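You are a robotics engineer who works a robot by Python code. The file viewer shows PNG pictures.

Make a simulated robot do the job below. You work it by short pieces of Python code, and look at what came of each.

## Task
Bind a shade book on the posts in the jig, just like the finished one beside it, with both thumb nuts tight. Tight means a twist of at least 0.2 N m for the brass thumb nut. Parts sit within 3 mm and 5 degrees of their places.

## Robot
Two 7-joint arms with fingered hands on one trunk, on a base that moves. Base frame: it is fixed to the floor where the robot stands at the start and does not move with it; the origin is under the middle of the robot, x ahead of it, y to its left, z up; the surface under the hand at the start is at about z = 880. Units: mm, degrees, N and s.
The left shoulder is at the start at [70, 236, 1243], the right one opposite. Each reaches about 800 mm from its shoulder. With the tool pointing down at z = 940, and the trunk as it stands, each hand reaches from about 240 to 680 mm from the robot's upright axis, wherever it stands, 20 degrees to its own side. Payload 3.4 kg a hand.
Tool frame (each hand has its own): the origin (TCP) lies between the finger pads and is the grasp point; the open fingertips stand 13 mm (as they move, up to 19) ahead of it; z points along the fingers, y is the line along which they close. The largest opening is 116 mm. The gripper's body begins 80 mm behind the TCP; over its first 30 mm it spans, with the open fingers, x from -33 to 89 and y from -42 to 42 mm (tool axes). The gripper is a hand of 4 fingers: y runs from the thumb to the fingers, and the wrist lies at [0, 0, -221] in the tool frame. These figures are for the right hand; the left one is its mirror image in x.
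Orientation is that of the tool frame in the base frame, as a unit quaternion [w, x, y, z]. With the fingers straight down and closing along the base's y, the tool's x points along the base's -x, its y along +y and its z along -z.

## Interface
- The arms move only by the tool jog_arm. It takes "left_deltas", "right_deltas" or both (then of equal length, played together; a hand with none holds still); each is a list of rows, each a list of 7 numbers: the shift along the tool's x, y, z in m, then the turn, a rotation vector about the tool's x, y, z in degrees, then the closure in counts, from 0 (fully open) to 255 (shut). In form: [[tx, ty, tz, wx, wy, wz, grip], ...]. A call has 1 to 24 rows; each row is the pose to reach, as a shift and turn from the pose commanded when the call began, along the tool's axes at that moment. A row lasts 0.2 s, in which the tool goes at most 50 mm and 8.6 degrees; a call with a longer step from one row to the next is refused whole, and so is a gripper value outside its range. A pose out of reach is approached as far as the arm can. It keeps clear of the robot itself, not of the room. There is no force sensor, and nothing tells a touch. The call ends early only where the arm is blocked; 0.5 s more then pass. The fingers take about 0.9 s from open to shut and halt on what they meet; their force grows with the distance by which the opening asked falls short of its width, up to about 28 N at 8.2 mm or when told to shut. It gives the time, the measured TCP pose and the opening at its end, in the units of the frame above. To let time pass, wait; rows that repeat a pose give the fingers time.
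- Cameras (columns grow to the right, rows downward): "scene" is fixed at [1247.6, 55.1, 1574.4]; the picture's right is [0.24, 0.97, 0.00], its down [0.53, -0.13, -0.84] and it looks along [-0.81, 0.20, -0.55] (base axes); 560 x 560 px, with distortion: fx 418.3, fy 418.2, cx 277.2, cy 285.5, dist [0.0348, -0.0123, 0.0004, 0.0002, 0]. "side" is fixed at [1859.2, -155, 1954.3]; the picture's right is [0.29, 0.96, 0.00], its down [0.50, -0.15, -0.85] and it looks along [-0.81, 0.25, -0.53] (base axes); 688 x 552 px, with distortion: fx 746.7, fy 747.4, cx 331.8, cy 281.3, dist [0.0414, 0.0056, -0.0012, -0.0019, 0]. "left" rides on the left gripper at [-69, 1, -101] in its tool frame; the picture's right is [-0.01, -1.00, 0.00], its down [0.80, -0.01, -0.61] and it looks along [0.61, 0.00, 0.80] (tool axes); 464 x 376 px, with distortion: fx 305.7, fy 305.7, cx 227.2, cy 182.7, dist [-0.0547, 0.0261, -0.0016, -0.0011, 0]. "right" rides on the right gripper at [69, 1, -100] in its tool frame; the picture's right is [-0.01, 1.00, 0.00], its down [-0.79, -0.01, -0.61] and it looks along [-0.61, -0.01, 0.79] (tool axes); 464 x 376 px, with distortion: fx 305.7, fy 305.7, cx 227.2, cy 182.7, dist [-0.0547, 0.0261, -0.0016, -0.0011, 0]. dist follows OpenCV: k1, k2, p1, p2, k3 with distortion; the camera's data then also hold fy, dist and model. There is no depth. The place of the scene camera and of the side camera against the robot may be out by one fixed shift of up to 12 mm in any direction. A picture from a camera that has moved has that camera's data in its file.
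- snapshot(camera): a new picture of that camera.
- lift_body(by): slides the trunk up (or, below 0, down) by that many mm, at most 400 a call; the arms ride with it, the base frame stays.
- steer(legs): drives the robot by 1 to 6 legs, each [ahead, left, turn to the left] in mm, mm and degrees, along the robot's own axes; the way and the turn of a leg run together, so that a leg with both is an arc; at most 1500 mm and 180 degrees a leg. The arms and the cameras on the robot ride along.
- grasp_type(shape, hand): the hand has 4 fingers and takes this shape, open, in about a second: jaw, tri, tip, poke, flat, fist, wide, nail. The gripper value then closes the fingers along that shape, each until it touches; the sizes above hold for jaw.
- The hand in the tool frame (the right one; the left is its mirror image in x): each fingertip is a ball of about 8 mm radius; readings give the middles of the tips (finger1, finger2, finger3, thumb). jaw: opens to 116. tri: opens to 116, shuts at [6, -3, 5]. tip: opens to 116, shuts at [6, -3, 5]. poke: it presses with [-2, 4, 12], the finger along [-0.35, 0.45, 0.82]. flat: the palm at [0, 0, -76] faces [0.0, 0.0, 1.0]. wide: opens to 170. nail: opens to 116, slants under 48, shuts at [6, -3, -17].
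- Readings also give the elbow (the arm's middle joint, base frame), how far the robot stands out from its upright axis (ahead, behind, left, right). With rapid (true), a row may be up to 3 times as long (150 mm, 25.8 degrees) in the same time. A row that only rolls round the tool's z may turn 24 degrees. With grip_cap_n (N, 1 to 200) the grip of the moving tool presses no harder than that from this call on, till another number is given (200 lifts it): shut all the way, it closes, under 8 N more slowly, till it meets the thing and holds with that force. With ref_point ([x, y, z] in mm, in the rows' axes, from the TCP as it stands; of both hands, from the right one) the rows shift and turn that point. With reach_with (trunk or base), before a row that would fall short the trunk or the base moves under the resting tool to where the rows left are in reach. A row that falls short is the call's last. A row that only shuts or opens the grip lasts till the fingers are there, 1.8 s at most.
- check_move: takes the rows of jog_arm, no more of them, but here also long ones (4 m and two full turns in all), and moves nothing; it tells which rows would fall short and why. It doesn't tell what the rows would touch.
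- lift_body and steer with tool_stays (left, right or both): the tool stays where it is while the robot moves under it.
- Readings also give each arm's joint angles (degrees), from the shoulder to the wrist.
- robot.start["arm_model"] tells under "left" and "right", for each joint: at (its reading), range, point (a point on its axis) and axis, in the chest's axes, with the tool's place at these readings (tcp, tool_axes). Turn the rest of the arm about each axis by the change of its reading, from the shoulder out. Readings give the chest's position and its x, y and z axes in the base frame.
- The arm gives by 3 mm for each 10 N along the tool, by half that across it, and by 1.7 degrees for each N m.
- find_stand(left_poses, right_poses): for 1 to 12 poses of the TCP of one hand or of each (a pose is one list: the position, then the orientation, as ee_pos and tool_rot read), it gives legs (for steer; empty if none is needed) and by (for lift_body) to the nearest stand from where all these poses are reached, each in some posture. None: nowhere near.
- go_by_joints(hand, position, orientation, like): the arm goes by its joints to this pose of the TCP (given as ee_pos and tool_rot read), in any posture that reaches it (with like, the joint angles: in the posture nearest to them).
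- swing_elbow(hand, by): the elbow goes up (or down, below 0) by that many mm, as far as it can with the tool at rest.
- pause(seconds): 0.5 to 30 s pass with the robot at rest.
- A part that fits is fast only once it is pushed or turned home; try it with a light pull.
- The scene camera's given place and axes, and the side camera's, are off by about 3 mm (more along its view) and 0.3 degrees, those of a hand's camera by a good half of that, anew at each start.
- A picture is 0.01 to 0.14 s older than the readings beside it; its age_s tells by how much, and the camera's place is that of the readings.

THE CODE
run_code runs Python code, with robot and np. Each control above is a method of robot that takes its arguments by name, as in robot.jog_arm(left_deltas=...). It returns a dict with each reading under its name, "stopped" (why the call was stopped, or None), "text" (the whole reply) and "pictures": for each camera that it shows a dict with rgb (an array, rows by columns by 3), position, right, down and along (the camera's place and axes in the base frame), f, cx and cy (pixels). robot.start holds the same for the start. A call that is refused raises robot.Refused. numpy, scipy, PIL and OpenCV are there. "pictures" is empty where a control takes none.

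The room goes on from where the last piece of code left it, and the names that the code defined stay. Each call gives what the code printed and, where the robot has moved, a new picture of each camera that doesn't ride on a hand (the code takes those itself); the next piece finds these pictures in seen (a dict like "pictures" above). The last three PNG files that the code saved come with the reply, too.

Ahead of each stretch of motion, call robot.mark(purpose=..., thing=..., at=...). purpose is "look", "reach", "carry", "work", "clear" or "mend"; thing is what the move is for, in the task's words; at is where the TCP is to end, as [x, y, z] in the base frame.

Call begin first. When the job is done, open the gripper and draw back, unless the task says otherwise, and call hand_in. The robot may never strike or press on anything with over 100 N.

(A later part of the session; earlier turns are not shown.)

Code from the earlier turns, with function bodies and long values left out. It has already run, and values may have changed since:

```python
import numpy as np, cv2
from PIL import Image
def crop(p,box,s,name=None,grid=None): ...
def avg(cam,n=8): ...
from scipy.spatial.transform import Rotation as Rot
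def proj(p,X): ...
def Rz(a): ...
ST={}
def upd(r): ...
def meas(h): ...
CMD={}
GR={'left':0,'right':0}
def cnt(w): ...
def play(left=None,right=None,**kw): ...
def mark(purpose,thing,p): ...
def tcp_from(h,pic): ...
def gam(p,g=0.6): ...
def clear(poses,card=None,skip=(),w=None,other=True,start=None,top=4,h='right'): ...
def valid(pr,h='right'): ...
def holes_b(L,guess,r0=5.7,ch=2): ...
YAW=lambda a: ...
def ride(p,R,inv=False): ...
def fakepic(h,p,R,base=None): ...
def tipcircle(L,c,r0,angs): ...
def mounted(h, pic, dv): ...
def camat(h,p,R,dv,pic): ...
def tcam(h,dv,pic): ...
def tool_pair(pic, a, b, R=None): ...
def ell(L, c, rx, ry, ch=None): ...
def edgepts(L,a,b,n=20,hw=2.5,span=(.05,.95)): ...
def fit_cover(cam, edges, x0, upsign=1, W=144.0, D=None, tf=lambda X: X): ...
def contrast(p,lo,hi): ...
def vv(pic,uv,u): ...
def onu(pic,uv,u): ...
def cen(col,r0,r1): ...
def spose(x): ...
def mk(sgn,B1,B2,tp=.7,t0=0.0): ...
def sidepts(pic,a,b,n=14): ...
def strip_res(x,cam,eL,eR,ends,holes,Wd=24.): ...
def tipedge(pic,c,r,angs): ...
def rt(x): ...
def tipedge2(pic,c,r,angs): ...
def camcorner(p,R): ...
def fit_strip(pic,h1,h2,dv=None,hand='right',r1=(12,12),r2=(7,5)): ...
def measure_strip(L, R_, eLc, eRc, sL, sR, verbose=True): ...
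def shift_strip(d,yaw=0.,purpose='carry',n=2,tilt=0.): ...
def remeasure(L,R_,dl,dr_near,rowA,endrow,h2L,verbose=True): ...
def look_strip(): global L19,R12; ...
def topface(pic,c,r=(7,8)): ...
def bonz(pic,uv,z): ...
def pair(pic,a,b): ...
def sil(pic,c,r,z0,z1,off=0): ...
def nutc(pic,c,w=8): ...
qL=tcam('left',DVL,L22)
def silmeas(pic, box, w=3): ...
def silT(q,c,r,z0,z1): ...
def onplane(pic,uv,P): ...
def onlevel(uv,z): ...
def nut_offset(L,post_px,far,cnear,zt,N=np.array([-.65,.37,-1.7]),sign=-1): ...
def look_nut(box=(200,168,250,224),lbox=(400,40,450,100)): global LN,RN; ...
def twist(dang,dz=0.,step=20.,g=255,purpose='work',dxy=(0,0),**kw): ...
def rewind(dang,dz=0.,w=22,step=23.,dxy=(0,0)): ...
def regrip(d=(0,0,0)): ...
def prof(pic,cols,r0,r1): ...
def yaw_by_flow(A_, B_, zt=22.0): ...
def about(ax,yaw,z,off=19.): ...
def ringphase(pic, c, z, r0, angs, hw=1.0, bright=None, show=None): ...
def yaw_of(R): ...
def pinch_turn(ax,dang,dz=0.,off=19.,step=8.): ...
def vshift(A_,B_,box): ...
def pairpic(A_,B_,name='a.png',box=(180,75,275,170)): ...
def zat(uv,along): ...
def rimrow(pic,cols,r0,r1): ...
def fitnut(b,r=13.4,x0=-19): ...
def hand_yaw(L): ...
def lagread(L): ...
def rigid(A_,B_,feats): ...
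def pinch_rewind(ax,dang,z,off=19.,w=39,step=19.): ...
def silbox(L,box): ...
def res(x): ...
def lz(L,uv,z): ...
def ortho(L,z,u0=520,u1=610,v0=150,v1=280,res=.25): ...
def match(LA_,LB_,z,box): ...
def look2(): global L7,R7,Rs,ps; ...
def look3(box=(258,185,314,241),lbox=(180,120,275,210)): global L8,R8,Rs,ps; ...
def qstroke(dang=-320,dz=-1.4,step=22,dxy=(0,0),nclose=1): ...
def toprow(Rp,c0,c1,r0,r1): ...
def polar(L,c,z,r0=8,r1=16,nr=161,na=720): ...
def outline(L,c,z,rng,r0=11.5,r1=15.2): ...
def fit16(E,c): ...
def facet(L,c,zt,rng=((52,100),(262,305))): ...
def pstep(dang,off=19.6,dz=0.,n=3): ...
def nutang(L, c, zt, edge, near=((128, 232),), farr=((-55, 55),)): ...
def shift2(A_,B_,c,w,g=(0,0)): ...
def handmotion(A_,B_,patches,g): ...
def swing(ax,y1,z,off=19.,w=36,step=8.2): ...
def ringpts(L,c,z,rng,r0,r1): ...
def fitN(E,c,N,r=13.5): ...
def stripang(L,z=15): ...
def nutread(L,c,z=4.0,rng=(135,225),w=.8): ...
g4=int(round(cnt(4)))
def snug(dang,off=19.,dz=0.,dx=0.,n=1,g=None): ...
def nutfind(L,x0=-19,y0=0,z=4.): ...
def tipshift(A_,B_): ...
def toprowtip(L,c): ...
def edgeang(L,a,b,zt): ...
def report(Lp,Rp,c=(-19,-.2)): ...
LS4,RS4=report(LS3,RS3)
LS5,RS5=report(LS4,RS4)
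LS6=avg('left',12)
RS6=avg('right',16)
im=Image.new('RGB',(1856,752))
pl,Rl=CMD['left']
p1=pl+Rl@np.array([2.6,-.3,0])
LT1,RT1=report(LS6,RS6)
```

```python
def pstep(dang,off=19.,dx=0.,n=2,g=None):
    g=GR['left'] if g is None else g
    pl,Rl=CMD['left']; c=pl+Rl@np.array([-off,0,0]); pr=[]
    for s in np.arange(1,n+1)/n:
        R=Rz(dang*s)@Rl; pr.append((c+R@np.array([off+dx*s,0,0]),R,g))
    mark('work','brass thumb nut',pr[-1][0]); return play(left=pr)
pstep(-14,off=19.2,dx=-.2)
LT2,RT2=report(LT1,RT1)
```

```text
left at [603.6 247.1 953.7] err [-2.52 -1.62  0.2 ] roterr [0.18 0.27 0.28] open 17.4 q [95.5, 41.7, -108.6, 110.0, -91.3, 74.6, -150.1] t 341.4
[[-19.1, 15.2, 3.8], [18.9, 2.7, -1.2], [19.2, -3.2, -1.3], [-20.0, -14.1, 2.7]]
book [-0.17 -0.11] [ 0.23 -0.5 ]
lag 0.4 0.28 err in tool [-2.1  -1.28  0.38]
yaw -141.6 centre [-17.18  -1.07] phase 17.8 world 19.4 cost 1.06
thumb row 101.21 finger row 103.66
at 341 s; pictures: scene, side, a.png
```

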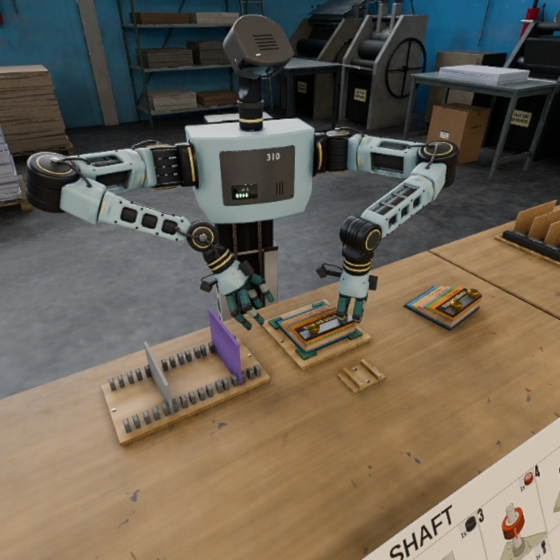

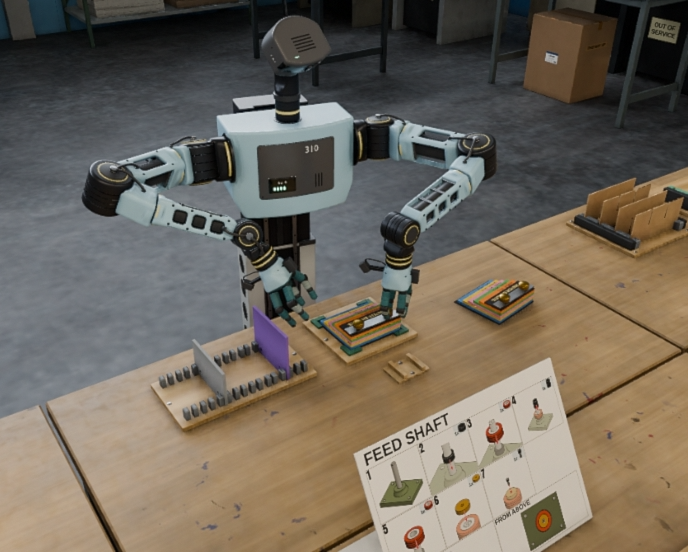

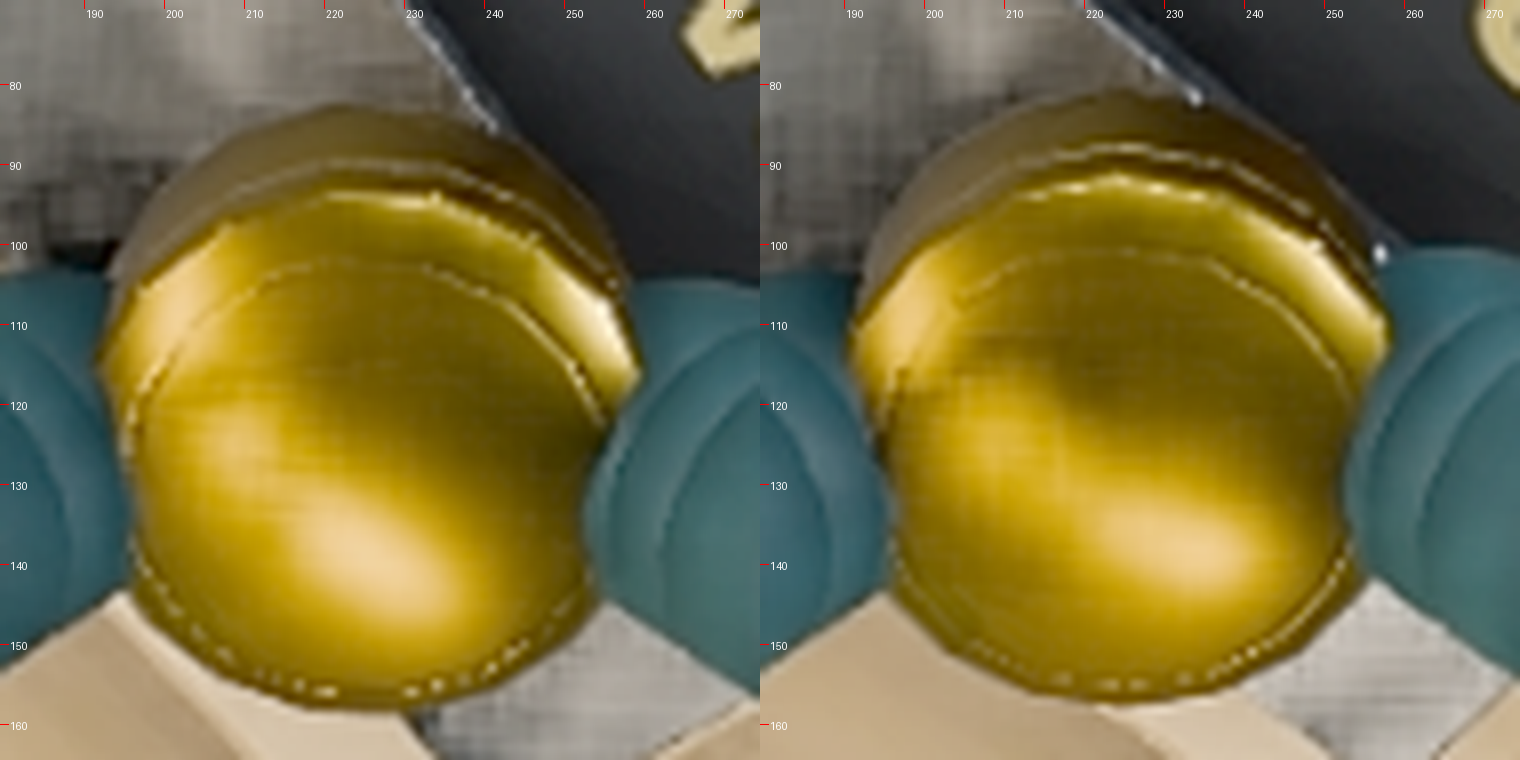

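```python
nutread(LT2,(-20,.2))
pstep(-11,off=19.6,dx=-.5)
LT3,RT3=report(LT2,RT2,c=(-20,.2))
```

```text
yaw -141.6 centre [-19.9    0.22] phase 19.2 world 0.8 cost 0.19
left at [607.98 246.71 953.8 ] err [0.28 1.38 0.3 ] roterr [ 0.25 -0.21  0.51] open 16.8 q [97.4, 40.8, -110.0, 109.6, -90.3, 74.0, -160.7] t 342.2
[[-19.1, 15.2, 3.8], [18.9, 2.7, -1.2], [19.2, -3.2, -1.3], [-18.2, -14.5, 3.6]]
book [ 0.46 -0.16] [ 2.1  -2.08]
lag 0.7 0.51 err in tool [ 0.93 -1.59  0.36]
yaw -152.3 centre [-19.48  -0.54] phase 0.8 world 13.1 cost 0.2
thumb row 95.17 finger row 103.47
at 342 s; pictures: scene, side, a.png
```

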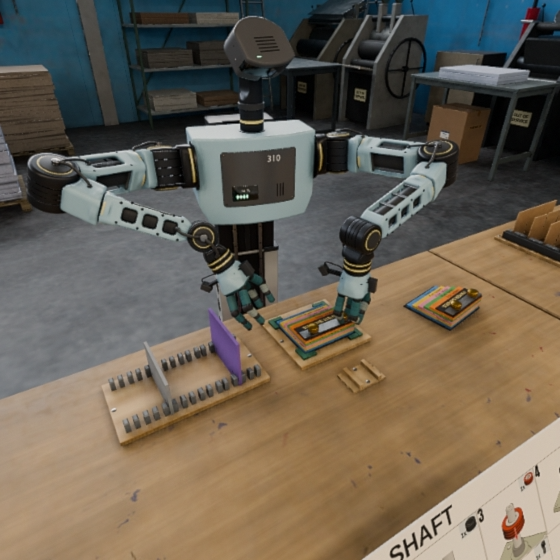

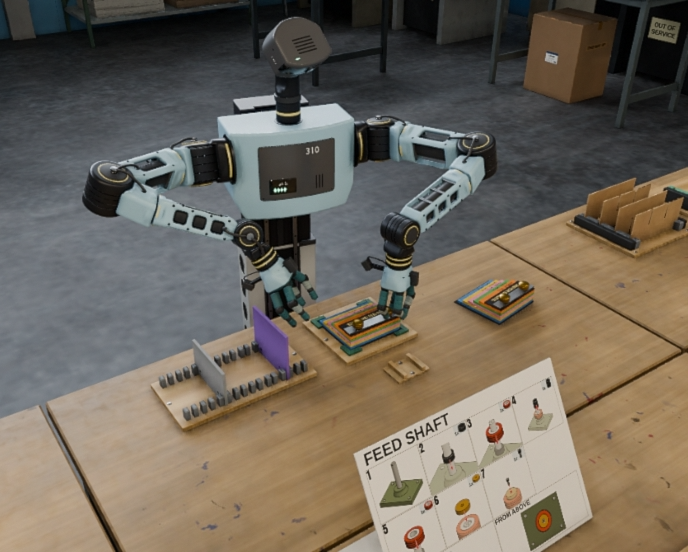

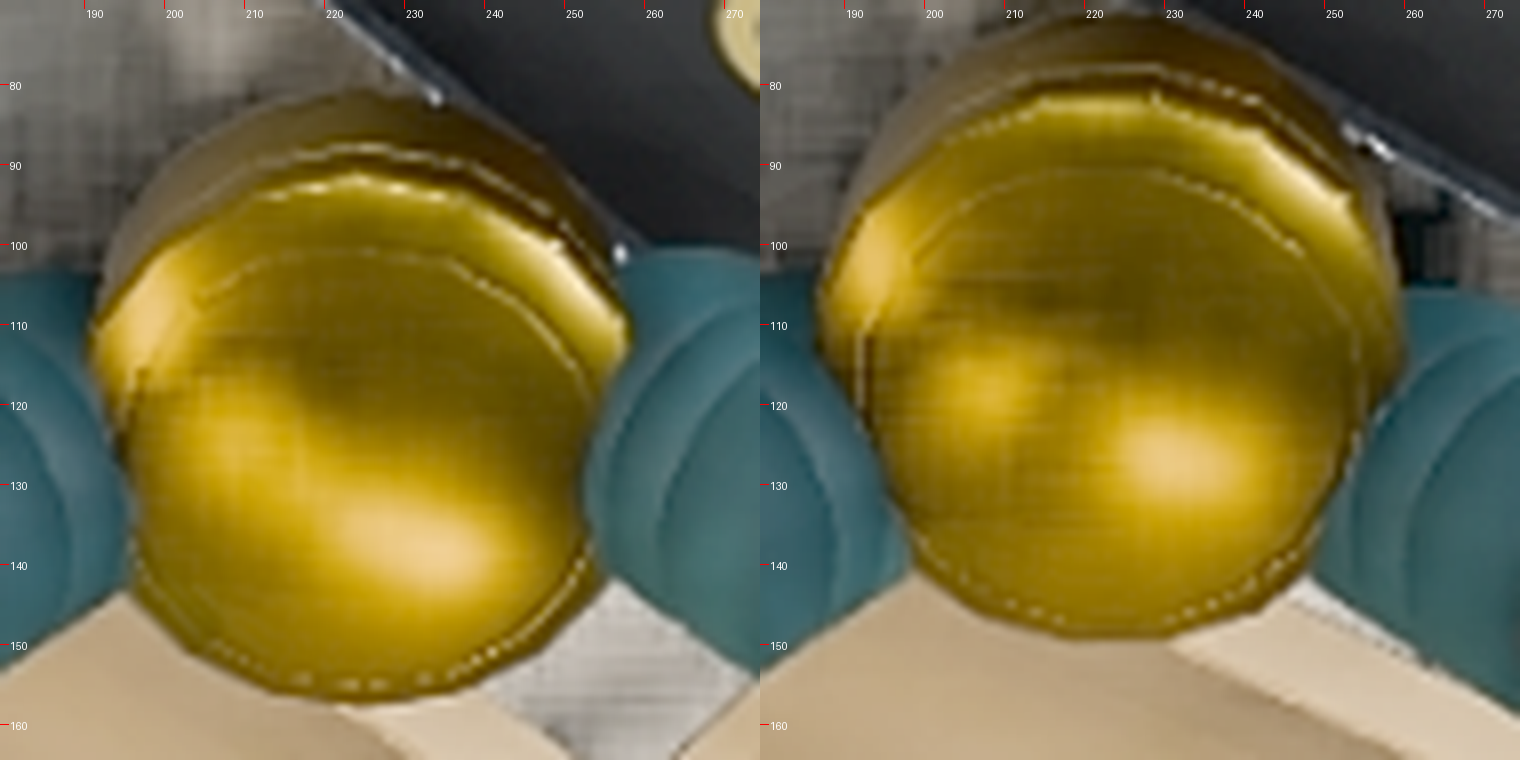

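```python
pl,Rl=CMD['left']; mark('clear','brass thumb nut',pl); play(left=[(pl,Rl,cnt(36))])
LT4=avg('left',12); RT4=avg('right',16); print(ST['left_fingertips']); lagread(LT4)
im=Image.new('RGB',(1856,752)); im.paste(crop(gam(LT3),(0,0,464,376),2,None,grid=20),(0,0)); im.paste(crop(gam(LT4),(0,0,464,376),2,None,grid=20),(928,0)); im.save('a.png')
pairpic(LT3,LT4,'b.png',box=(180,65,275,165))
nutread(LT3,(-23.6,.8)); nutfind(LT4,-20,.5)
```

```text
left at [605.21 246.2  953.5 ] err [-2.49  0.87  0.  ] roterr [0.23 0.02 0.26] open 36.8 q [97.1, 40.8, -110.0, 109.5, -90.1, 73.9, -161.2] t 344.3
[[-18.9, 25.6, 4.1], [19.5, 26.2, 3.9], [18.9, -25.5, 5.3], [-18.3, -26.3, 3.6]]
lag 0.35 0.26 err in tool [-2.03 -2.26  1.17]
yaw -152.3 centre [-23.57   0.71] phase 7.3 world 19.6 cost 0.17
yaw -152.6 centre [-20.5    0.99] phase 7.3 world 20.0 cost 0.19
at 344 s; pictures: scene, side, a.png, b.png
```

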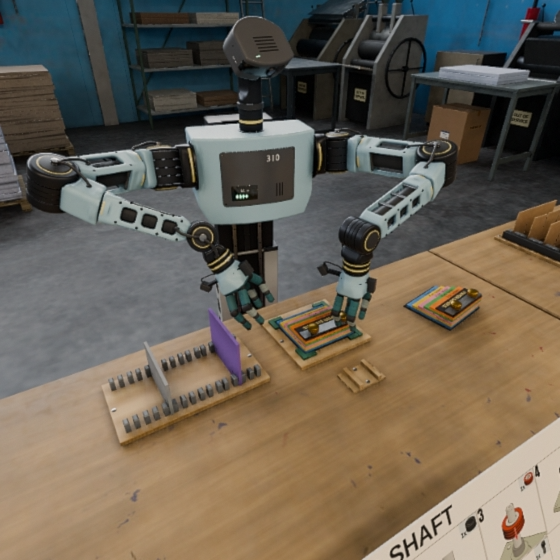

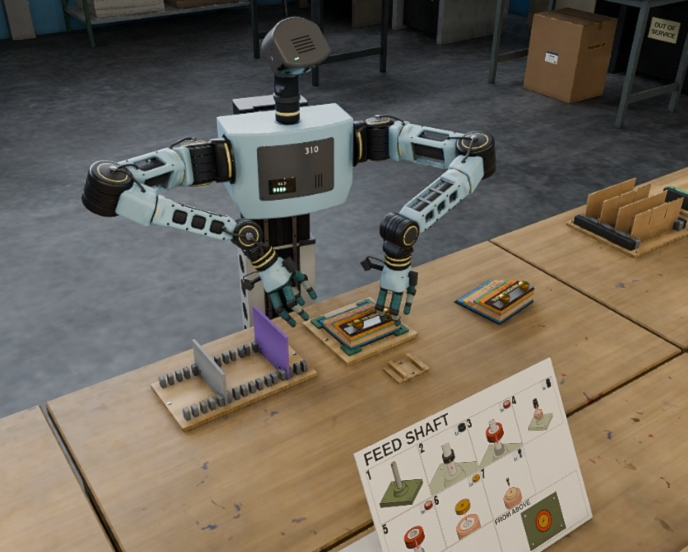

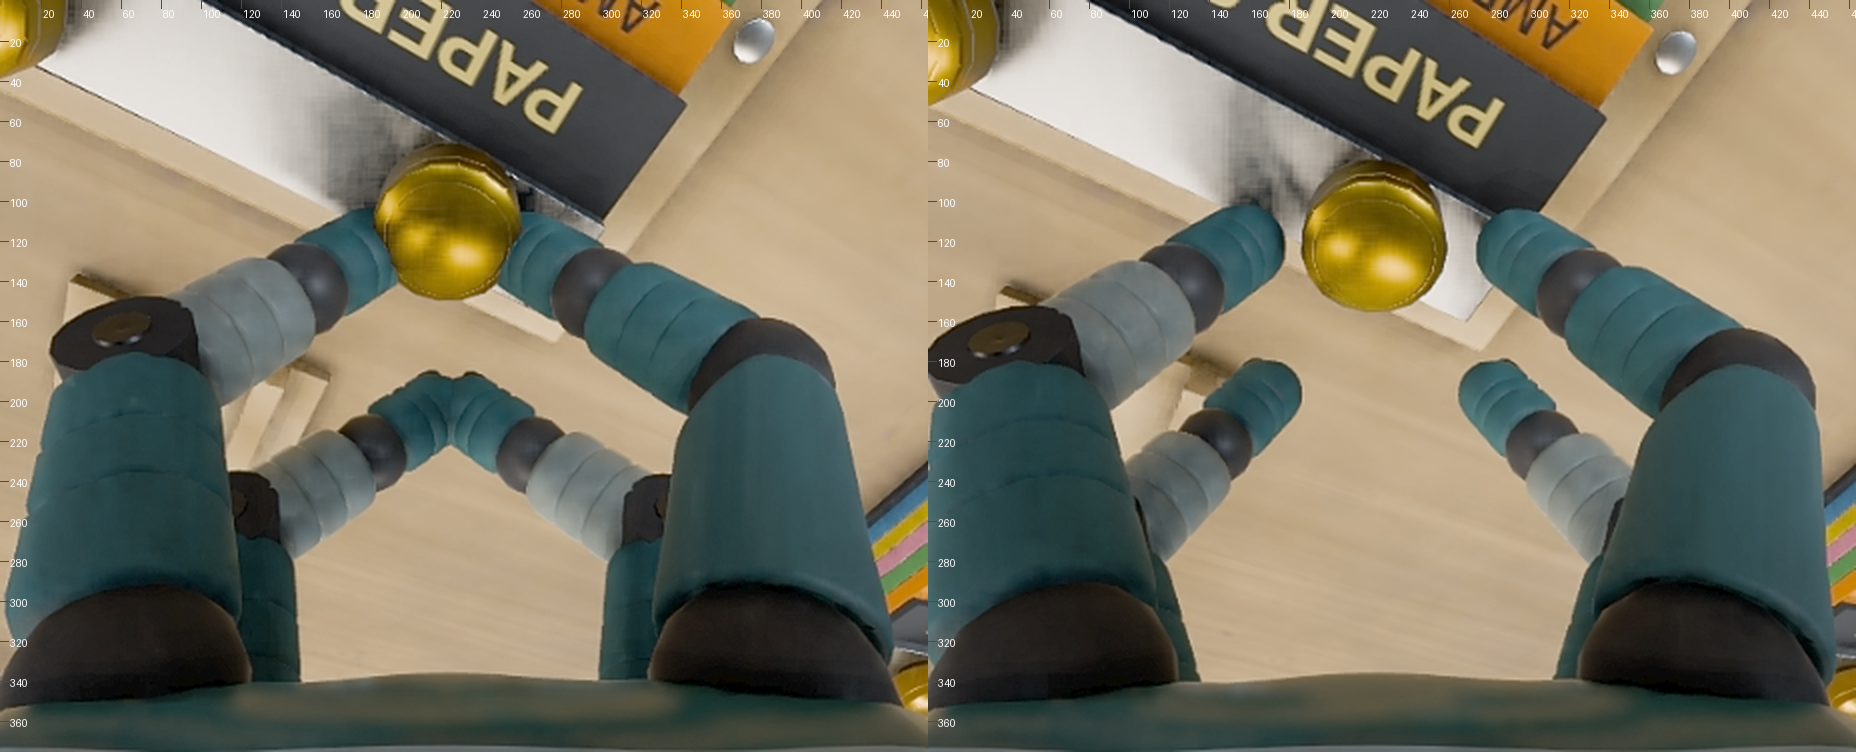

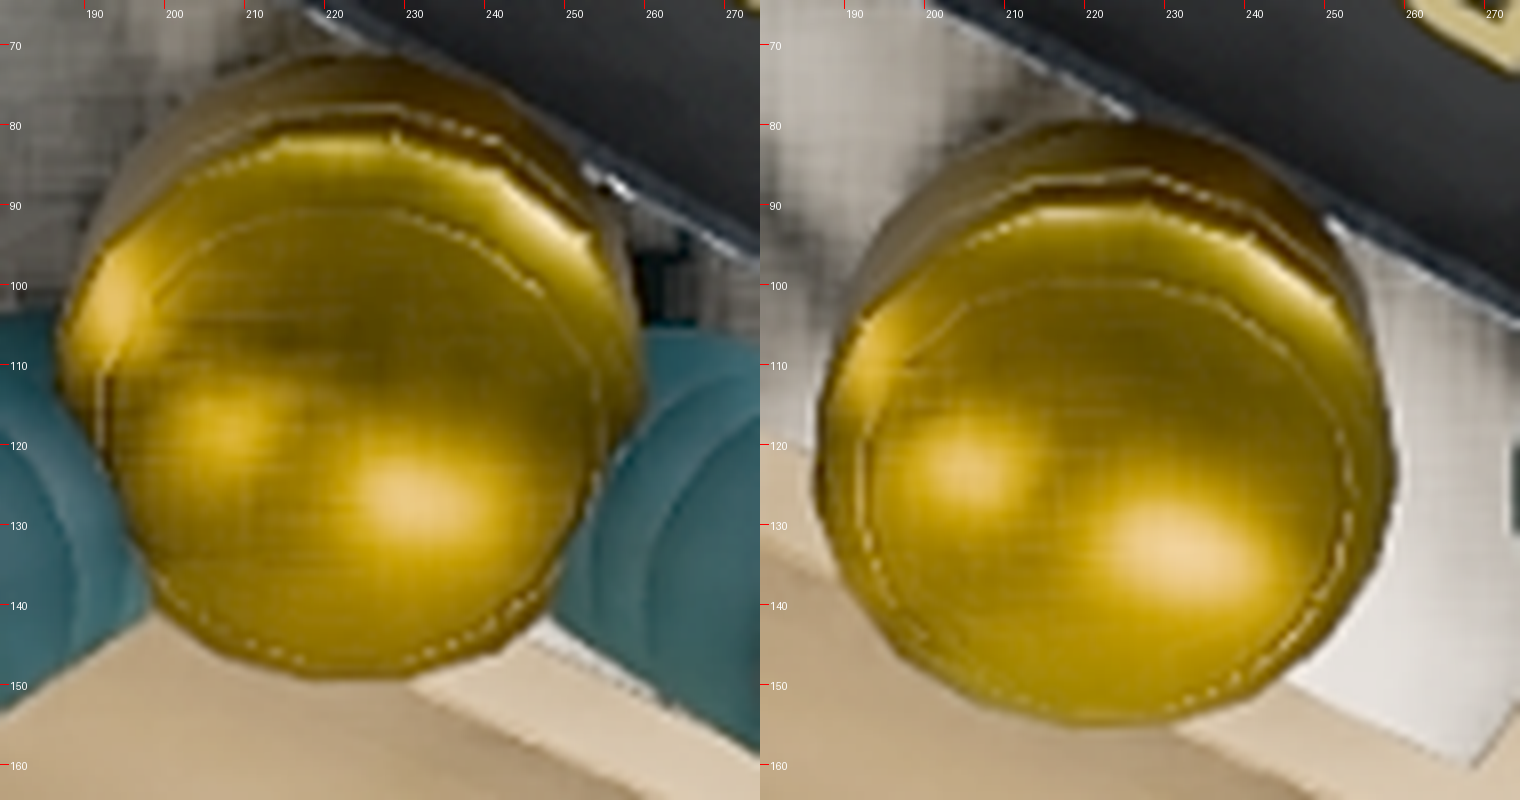

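```python
handmotion(LT3,LT4,[(377,21,12,893),(278,168,5,892),(38,140,5,890),(160,189,5,884),(405,6,5,892)],(-2,5))
handmotion(LT3,LT4,[(280,50,14,934),(200,14,12,934),(339,52,6,934),(315,8,7,930),(24,33,6,937)],(-3,8))
def jigang(L,u=632.,vs=(110,290)):
    p,R=tcp_from('left',L); V=np.linspace(*vs,91); X=(np.c_[np.full(91,u),V,np.full(91,892.)]-p)@R; uv=np.array(proj(qL,X)); ok=(uv[:,0]>4)&(uv[:,0]<460)&(uv[:,1]>4)&(uv[:,1]<100)
    return uv[ok][[0,-1]]
for nm in ('LT1','LT2','LT3','LT4'): print(nm,jigang(globals()[nm]))
im=Image.new('RGB',(1860,700))
for i,L in enumerate((LT1,LT2)): im.paste(crop(gam(L),(0,0,464,200),2,None,grid=20),(930*i,0))
im.save('a.png')
```

```text
(377, 21) [-2.77  5.91]; (278, 168) [0.54 4.6 ]; (38, 140) [0.28 5.81]; (160, 189) [ 1.45 11.71]; (405, 6) [-3.08  5.51]; 
shift [1.3  1.73 0.84] turn about tool x,y,z [ 0.69 -3.94 -0.  ] rms 1.3135280709425075
(280, 50) [-2.57  7.58]; (200, 14) [-1.19  9.62]; (339, 52) [-4.1   6.89]; (315, 8) [-3.93  8.57]; (24, 33) [ 2.83 11.1 ]; 
shift [-3.19 -0.08 -0.88] turn about tool x,y,z [0.48 0.01 0.44] rms 0.06839767354720747
LT1 [[ 53.8    6.06]
 [144.01  98.91]]
LT2 [[  6.51  16.48]
 [129.26  98.5 ]]
LT3 [[  6.17  51.3 ]
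 [113.46  99.96]]
LT4 [[ 6.9  60.25]
 [95.55 99.47]]
at 344 s; pictures: a.png
```

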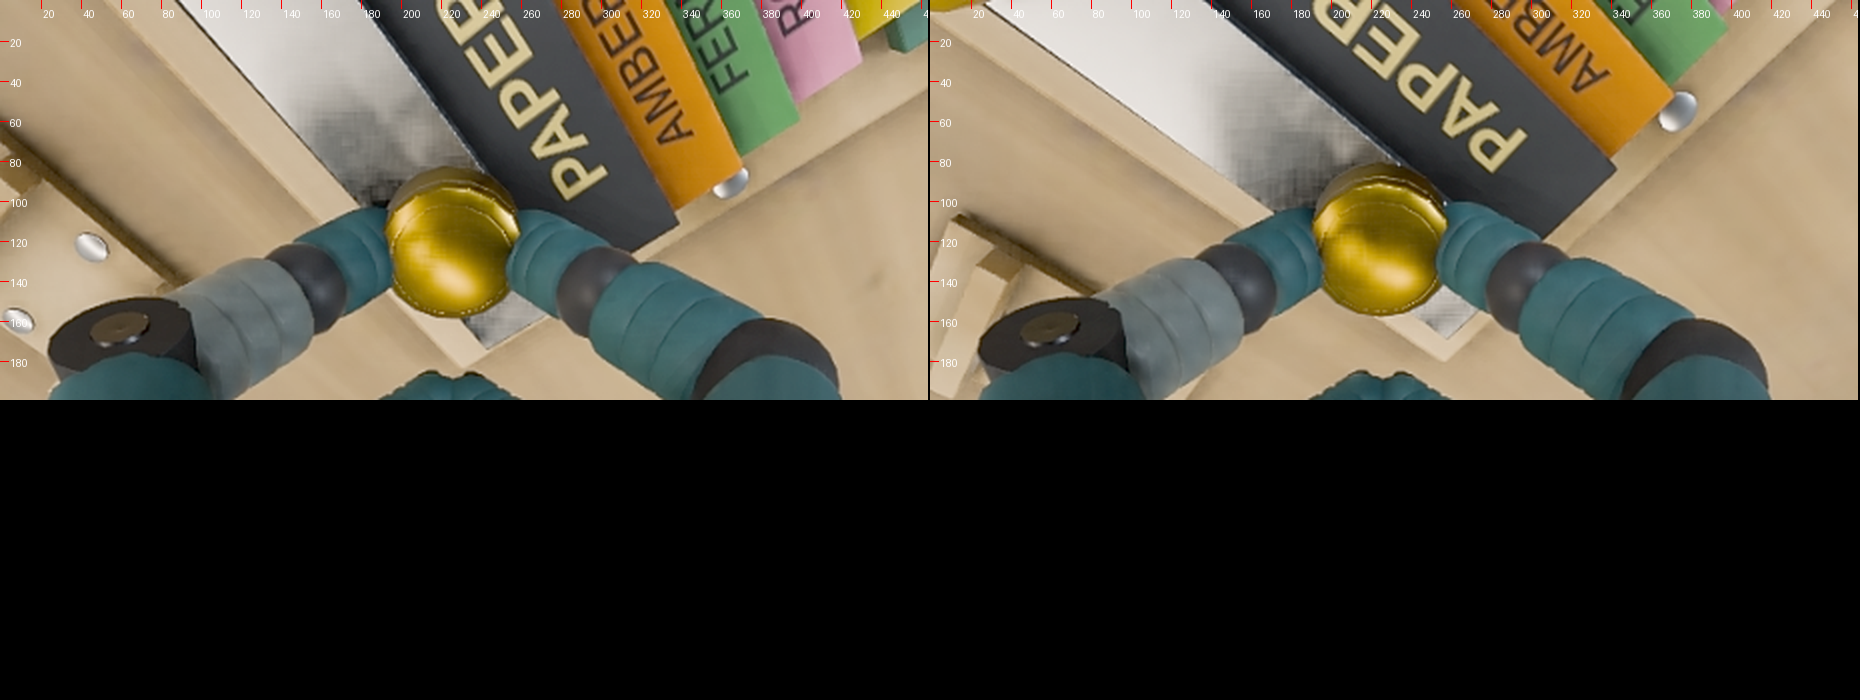

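```python
a_=edgeang(LT4,(24,46),(158,118),15); y_=stripang(LT4); print(a_,y_)
pl,Rl=CMD['left']; ax2=pl+Rl@np.array([-20.5,1.0,0]); d=Rl@np.array([np.cos(np.radians(a_)),np.sin(np.radians(a_)),0]); d*=-np.sign(d[1]); ax1=ax2+84*d; print(ax2,d,ax1)
y0=yaw_of(Rl); y1=150.; pe,Re_=about(ax1,y1,953.6,19.); g36=int(round(cnt(36)))
K=[(pl+[0,0,8],y0+2),(pl+[0,0,19],y0+12)]
n=13
for s in np.arange(1,n+1)/n:
    e=s*s*(3-2*s); K.append((np.r_[(pl+(pe-pl)*e)[:2],973.5+3*np.sin(np.pi*s)],y0+12+(y1-6-y0-12)*s))
K+=[(pe+[0,0,12],y1),(pe+[0,0,4],y1),(pe,y1)]
rowsA=[[float(x) for x in Rl.T@(p-pl)/1000]+[0.,0.,float(-(y-y0)),g36] for p,y in K]
clear([(p,YAW(y),g36) for p,y in K],h='left',skip=())
print(robot.check_move(left_deltas=rowsA)['text'])
```

```text
-56.46 -152.64743242968913
[589.88 235.13 953.5 ] [-0.11 -0.99 -0.  ] [580.31 151.68 953.5 ]
18 rows; clearances [(('hand', 'st_black'), (5.6, 17.0)), (('hand', 'st_orange'), (9.6, 17.0)), (('hand', 'post234.5'), (12.2, 2.3)), (('hand', 'post150.5'), (12.5, 8.3))]
every row is in reach
left fingertips at the last pose, as now bent (base frame): [[503.0, 287.0, 950.0], [540.0, 279.0, 950.0], [552.0, 329.0, 949.0], [516.0, 338.0, 950.0]]
at 344 s; pictures: scene, side
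```

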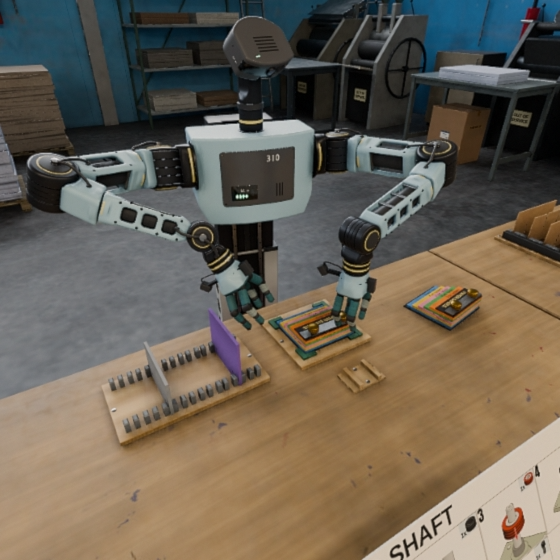

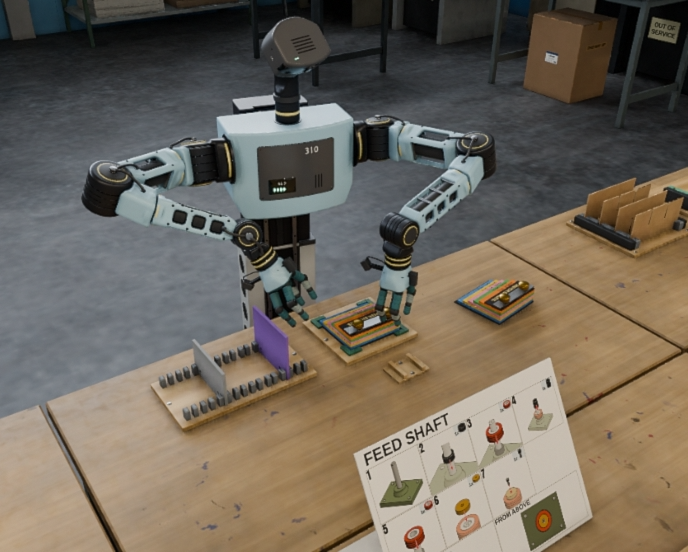

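```python
print(edgeang(LT4,(24,45),(146,102.5),15),edgeang(LT4,(90,2),(200,67),15))
a_=edgeang(LT4,(24,45),(146,102.5),15); d=Rl@np.array([np.cos(np.radians(a_)),np.sin(np.radians(a_)),0]); d*=-np.sign(d[1]); ax1=ax2+84*d; print(d,ax1)
ax1[2]=0
X=(ax1+[0,0,954.5]-pl)@Rl; print(np.array(proj(qL,np.c_[X[0]+13.4*np.cos(np.arange(8)*np.pi/4),X[1]+13.4*np.sin(np.arange(8)*np.pi/4),np.full(8,1.)])))
crop(gam(LT4),(0,0,220,130),6,'a.png',grid=10)
```

```text
-61.83 -61.87
[-0.02 -1.   -0.  ] [588.17 151.15 953.5 ]
[[ -6.37  50.09]
 [-42.14  36.6 ]
 [-73.9    0.77]
 [-82.14 -40.38]
 [-54.82 -57.71]
 [-10.69 -37.59]
 [ 17.95   2.44]
 [ 17.75  37.02]]
at 344 s; pictures: a.png
```

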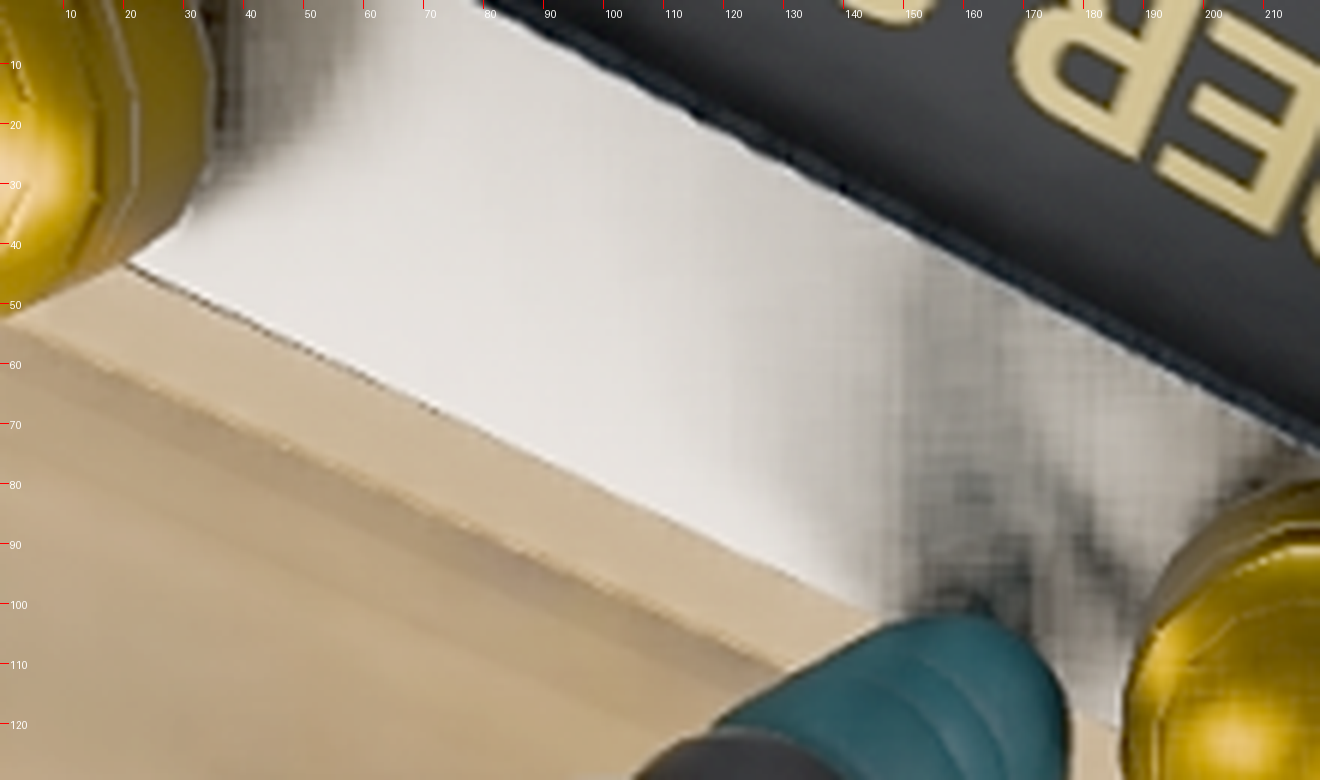

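```python
ax1=np.array([588.2,150.8,0]); pe,Re_=about(ax1,y1,953.6,19.)
K=[(pl+[0,0,8],y0+2),(pl+[0,0,19],y0+12)]
for s in np.arange(1,n+1)/n:
    e=s*s*(3-2*s); K.append((np.r_[(pl+(pe-pl)*e)[:2],973.5+3*np.sin(np.pi*s)],y0+12+(y1-6-y0-12)*s))
K+=[(pe+[0,0,15],y1),(pe+[0,0,7],y1),(pe+[0,0,2],y1),(pe,y1)]
rowsA=[[float(x) for x in Rl.T@(p-pl)/1000]+[0.,0.,float(-(y-y0)),g36] for p,y in K]
mark('reach','brass thumb nut',pe); r=upd(robot.jog_arm(left_deltas=rowsA,rapid=True)); CMD['left']=(pe,Re_); GR['left']=g36
p,R=meas('left'); print(r['stopped'],p,p-pe,np.degrees(Rot.from_matrix(R@Re_.T).as_rotvec()),ST['left_joint angles'],ST['t'])
LU0=avg('left',12); RU0=avg('right',16)
pairpic(LT4,LU0,box=(180,70,275,170)); crop(gam(LU0),(0,0,464,376),2,'b.png',grid=20)
```

```text
None [602.36 138.79 953.1 ] [-2.3  -2.51 -0.5 ] [ 0.09  0.21 -0.11] [101.2, 17.6, -114.7, 93.4, -79.9, 68.5, 145.2] 348.5
at 349 s; pictures: scene, side, a.png, b.png
```

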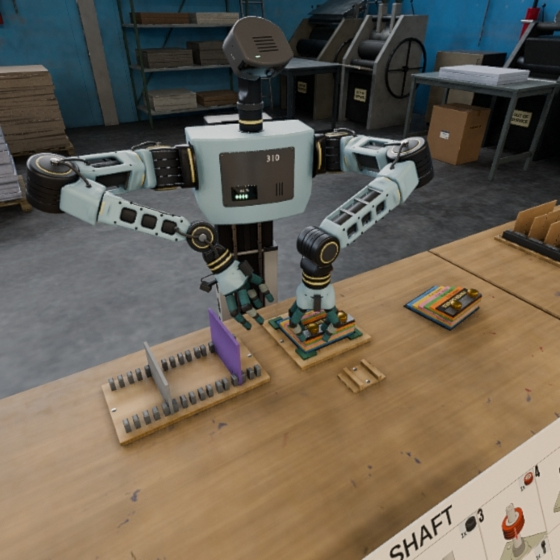

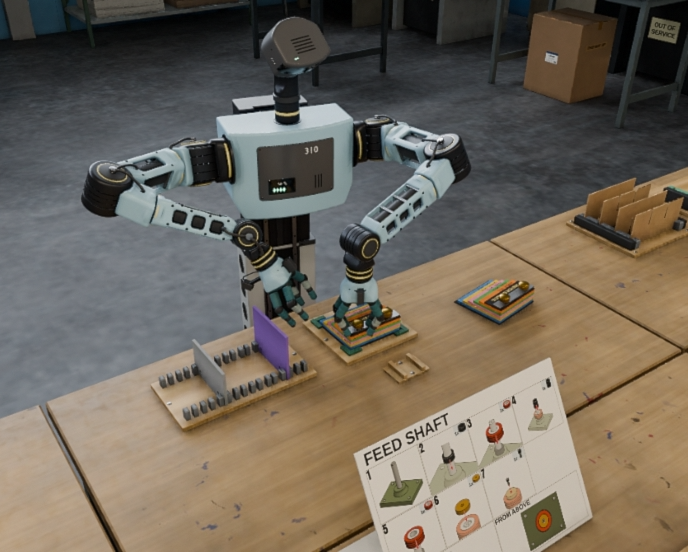

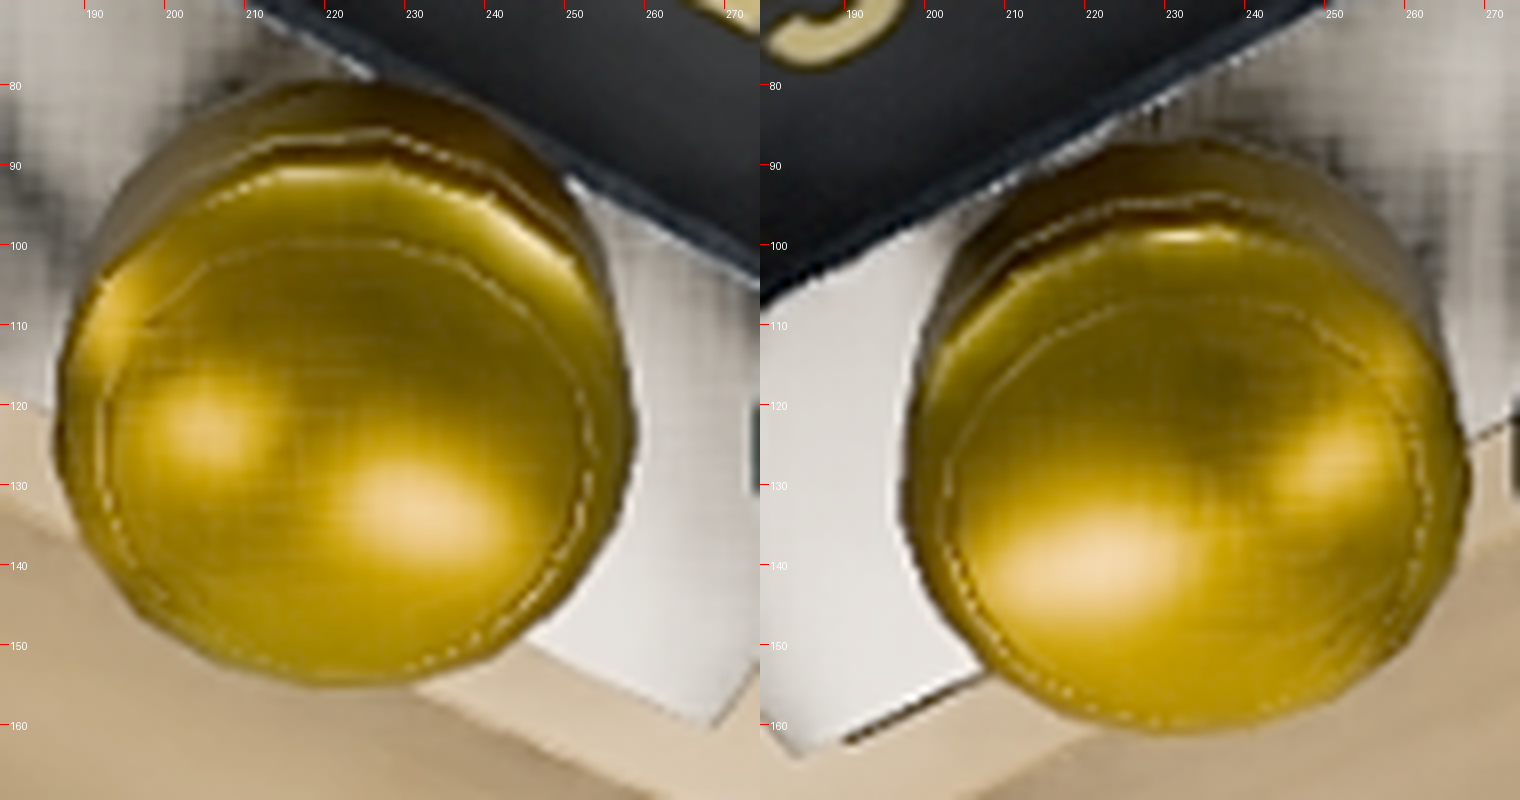

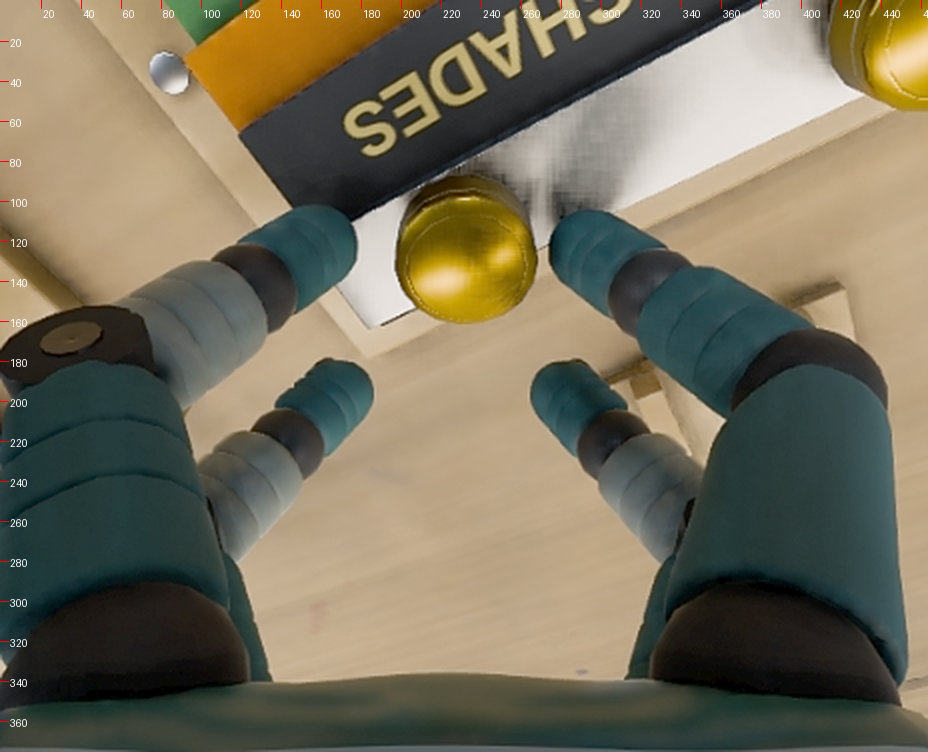

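```python
c=nutread(LU0,(-17.7,-2.6))
pl,Rl=CMD['left']; p1=pl+Rl@np.array([1.2,-2.7,0])
mark('work','brass thumb nut',p1); play(left=[(p1,Rl,cnt(33)),(p1,Rl,g4)])
def report(Lp,Rp,c=(-19,0)):
    L=avg('left',12); R=avg('right',16); print(ST['left_fingertips'])
    pairpic(Lp,L,box=(180,70,275,170)); print('book',vshift(Rp,R,(320,45,350,75))); lagread(L); nutfind(L,*c); print('thumb row',round(toprowtip(L,272),2),'finger row',round(toprowtip(L,180),2)); return L,R
LU1,RU1=report(LU0,RU0)
```

```text
yaw 150.1 centre [-17.78  -2.61] phase 4.6 world 14.5 cost 0.34
left at [603.47 142.11 952.1 ] err [-3.57 -0.93 -1.5 ] roterr [-0.21  0.09  0.01] open 20.4 q [101.2, 18.2, -114.8, 93.6, -80.0, 68.3, 145.0] t 350.5
[[-19.2, 17.8, 4.0], [18.5, 5.5, 0.4], [19.1, -5.0, -0.1], [-17.7, -16.8, 3.5]]
book [0.2  0.11]
lag -0.03 0.01 err in tool [-2.91  2.41  1.75]
yaw 150.0 centre [-18.28   0.44] phase 9.1 world 19.1 cost 0.32
thumb row 102.52 finger row 101.26
at 351 s; pictures: scene, side, a.png
```

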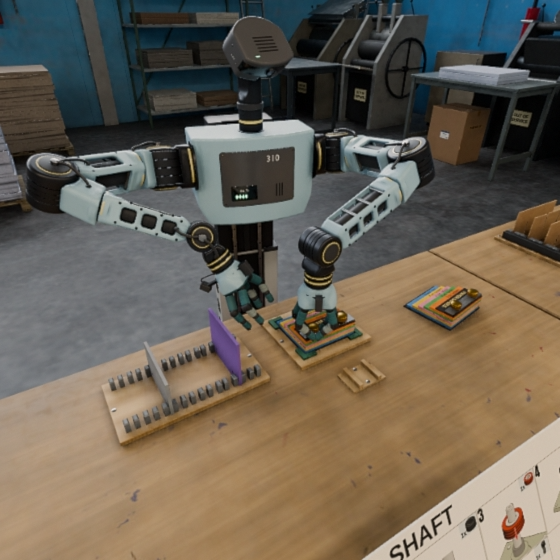

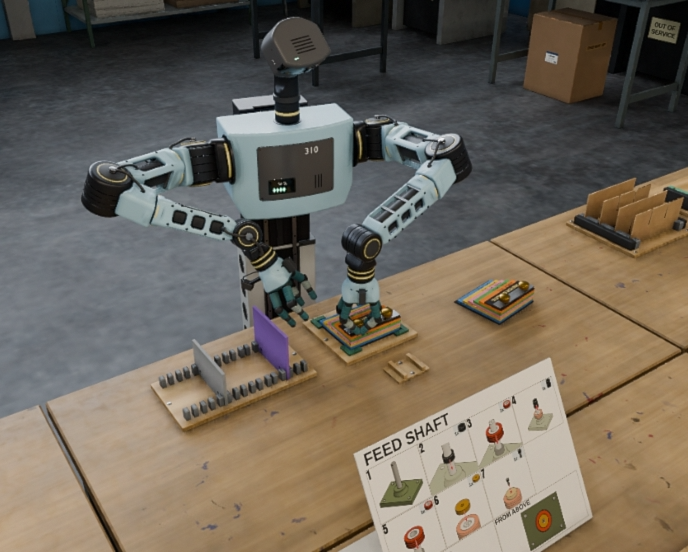

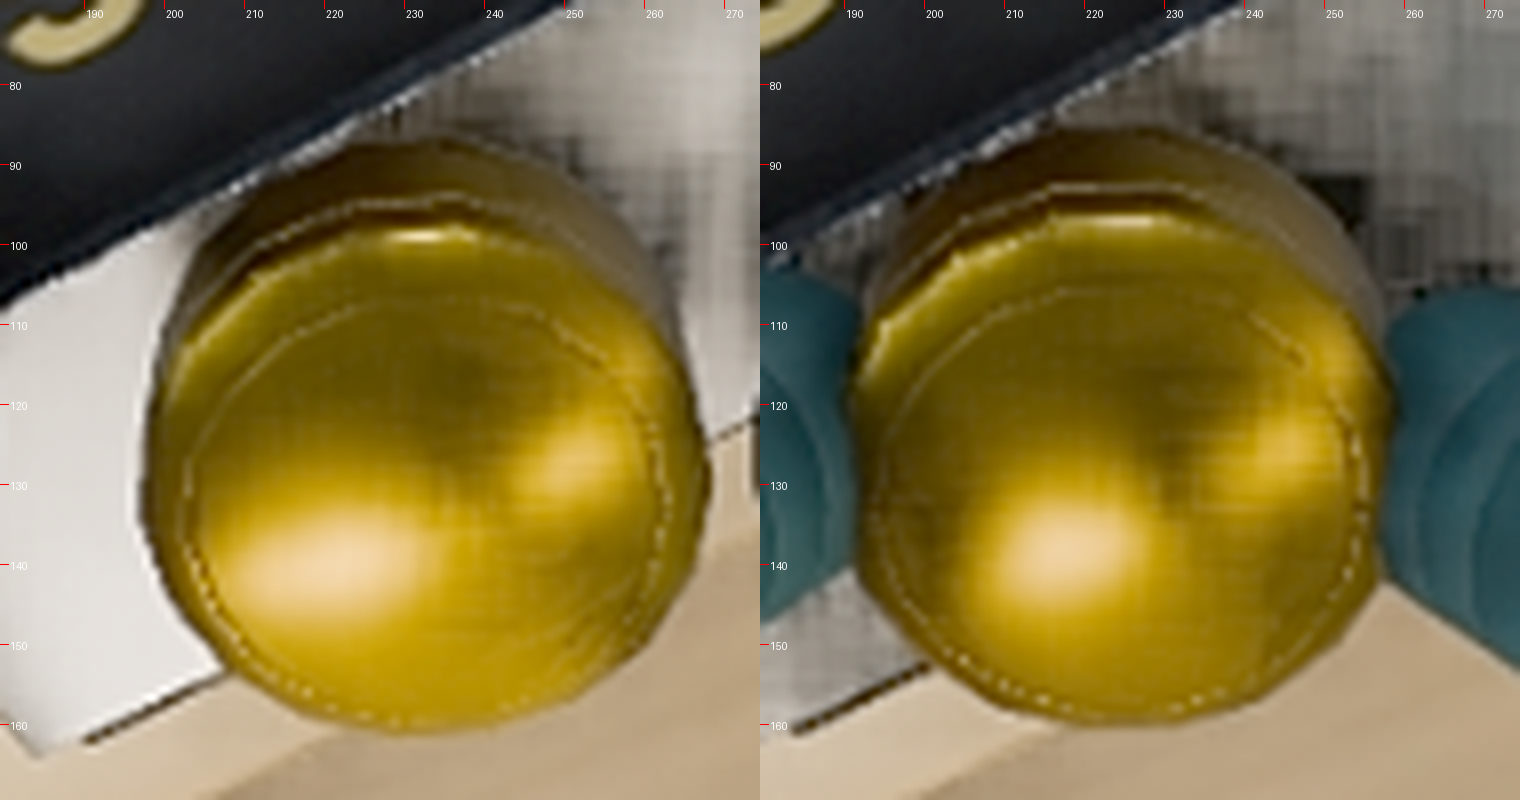

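```python
snug(-15,off=18.5,dx=.5)
LU2,RU2=report(LU1,RU1)
```

```text
left at [601.15 137.9  953.2 ] err [-3.31 -0.95 -0.4 ] roterr [-0.1   0.06 -0.03] open 20.4 q [100.3, 17.9, -113.8, 93.5, -80.8, 68.9, 130.6] t 351.2
[[-19.2, 17.8, 4.0], [18.5, 5.5, 0.4], [19.1, -5.0, -0.1], [-17.7, -16.8, 3.5]]
book [-0.42 -0.21]
lag 0.07 -0.03 err in tool [-1.85  2.45  1.22]
yaw 135.1 centre [-18.31   0.42] phase 8.5 world 13.4 cost 0.26
thumb row 105.37 finger row 102.44
at 351 s; pictures: scene, side, a.png
```

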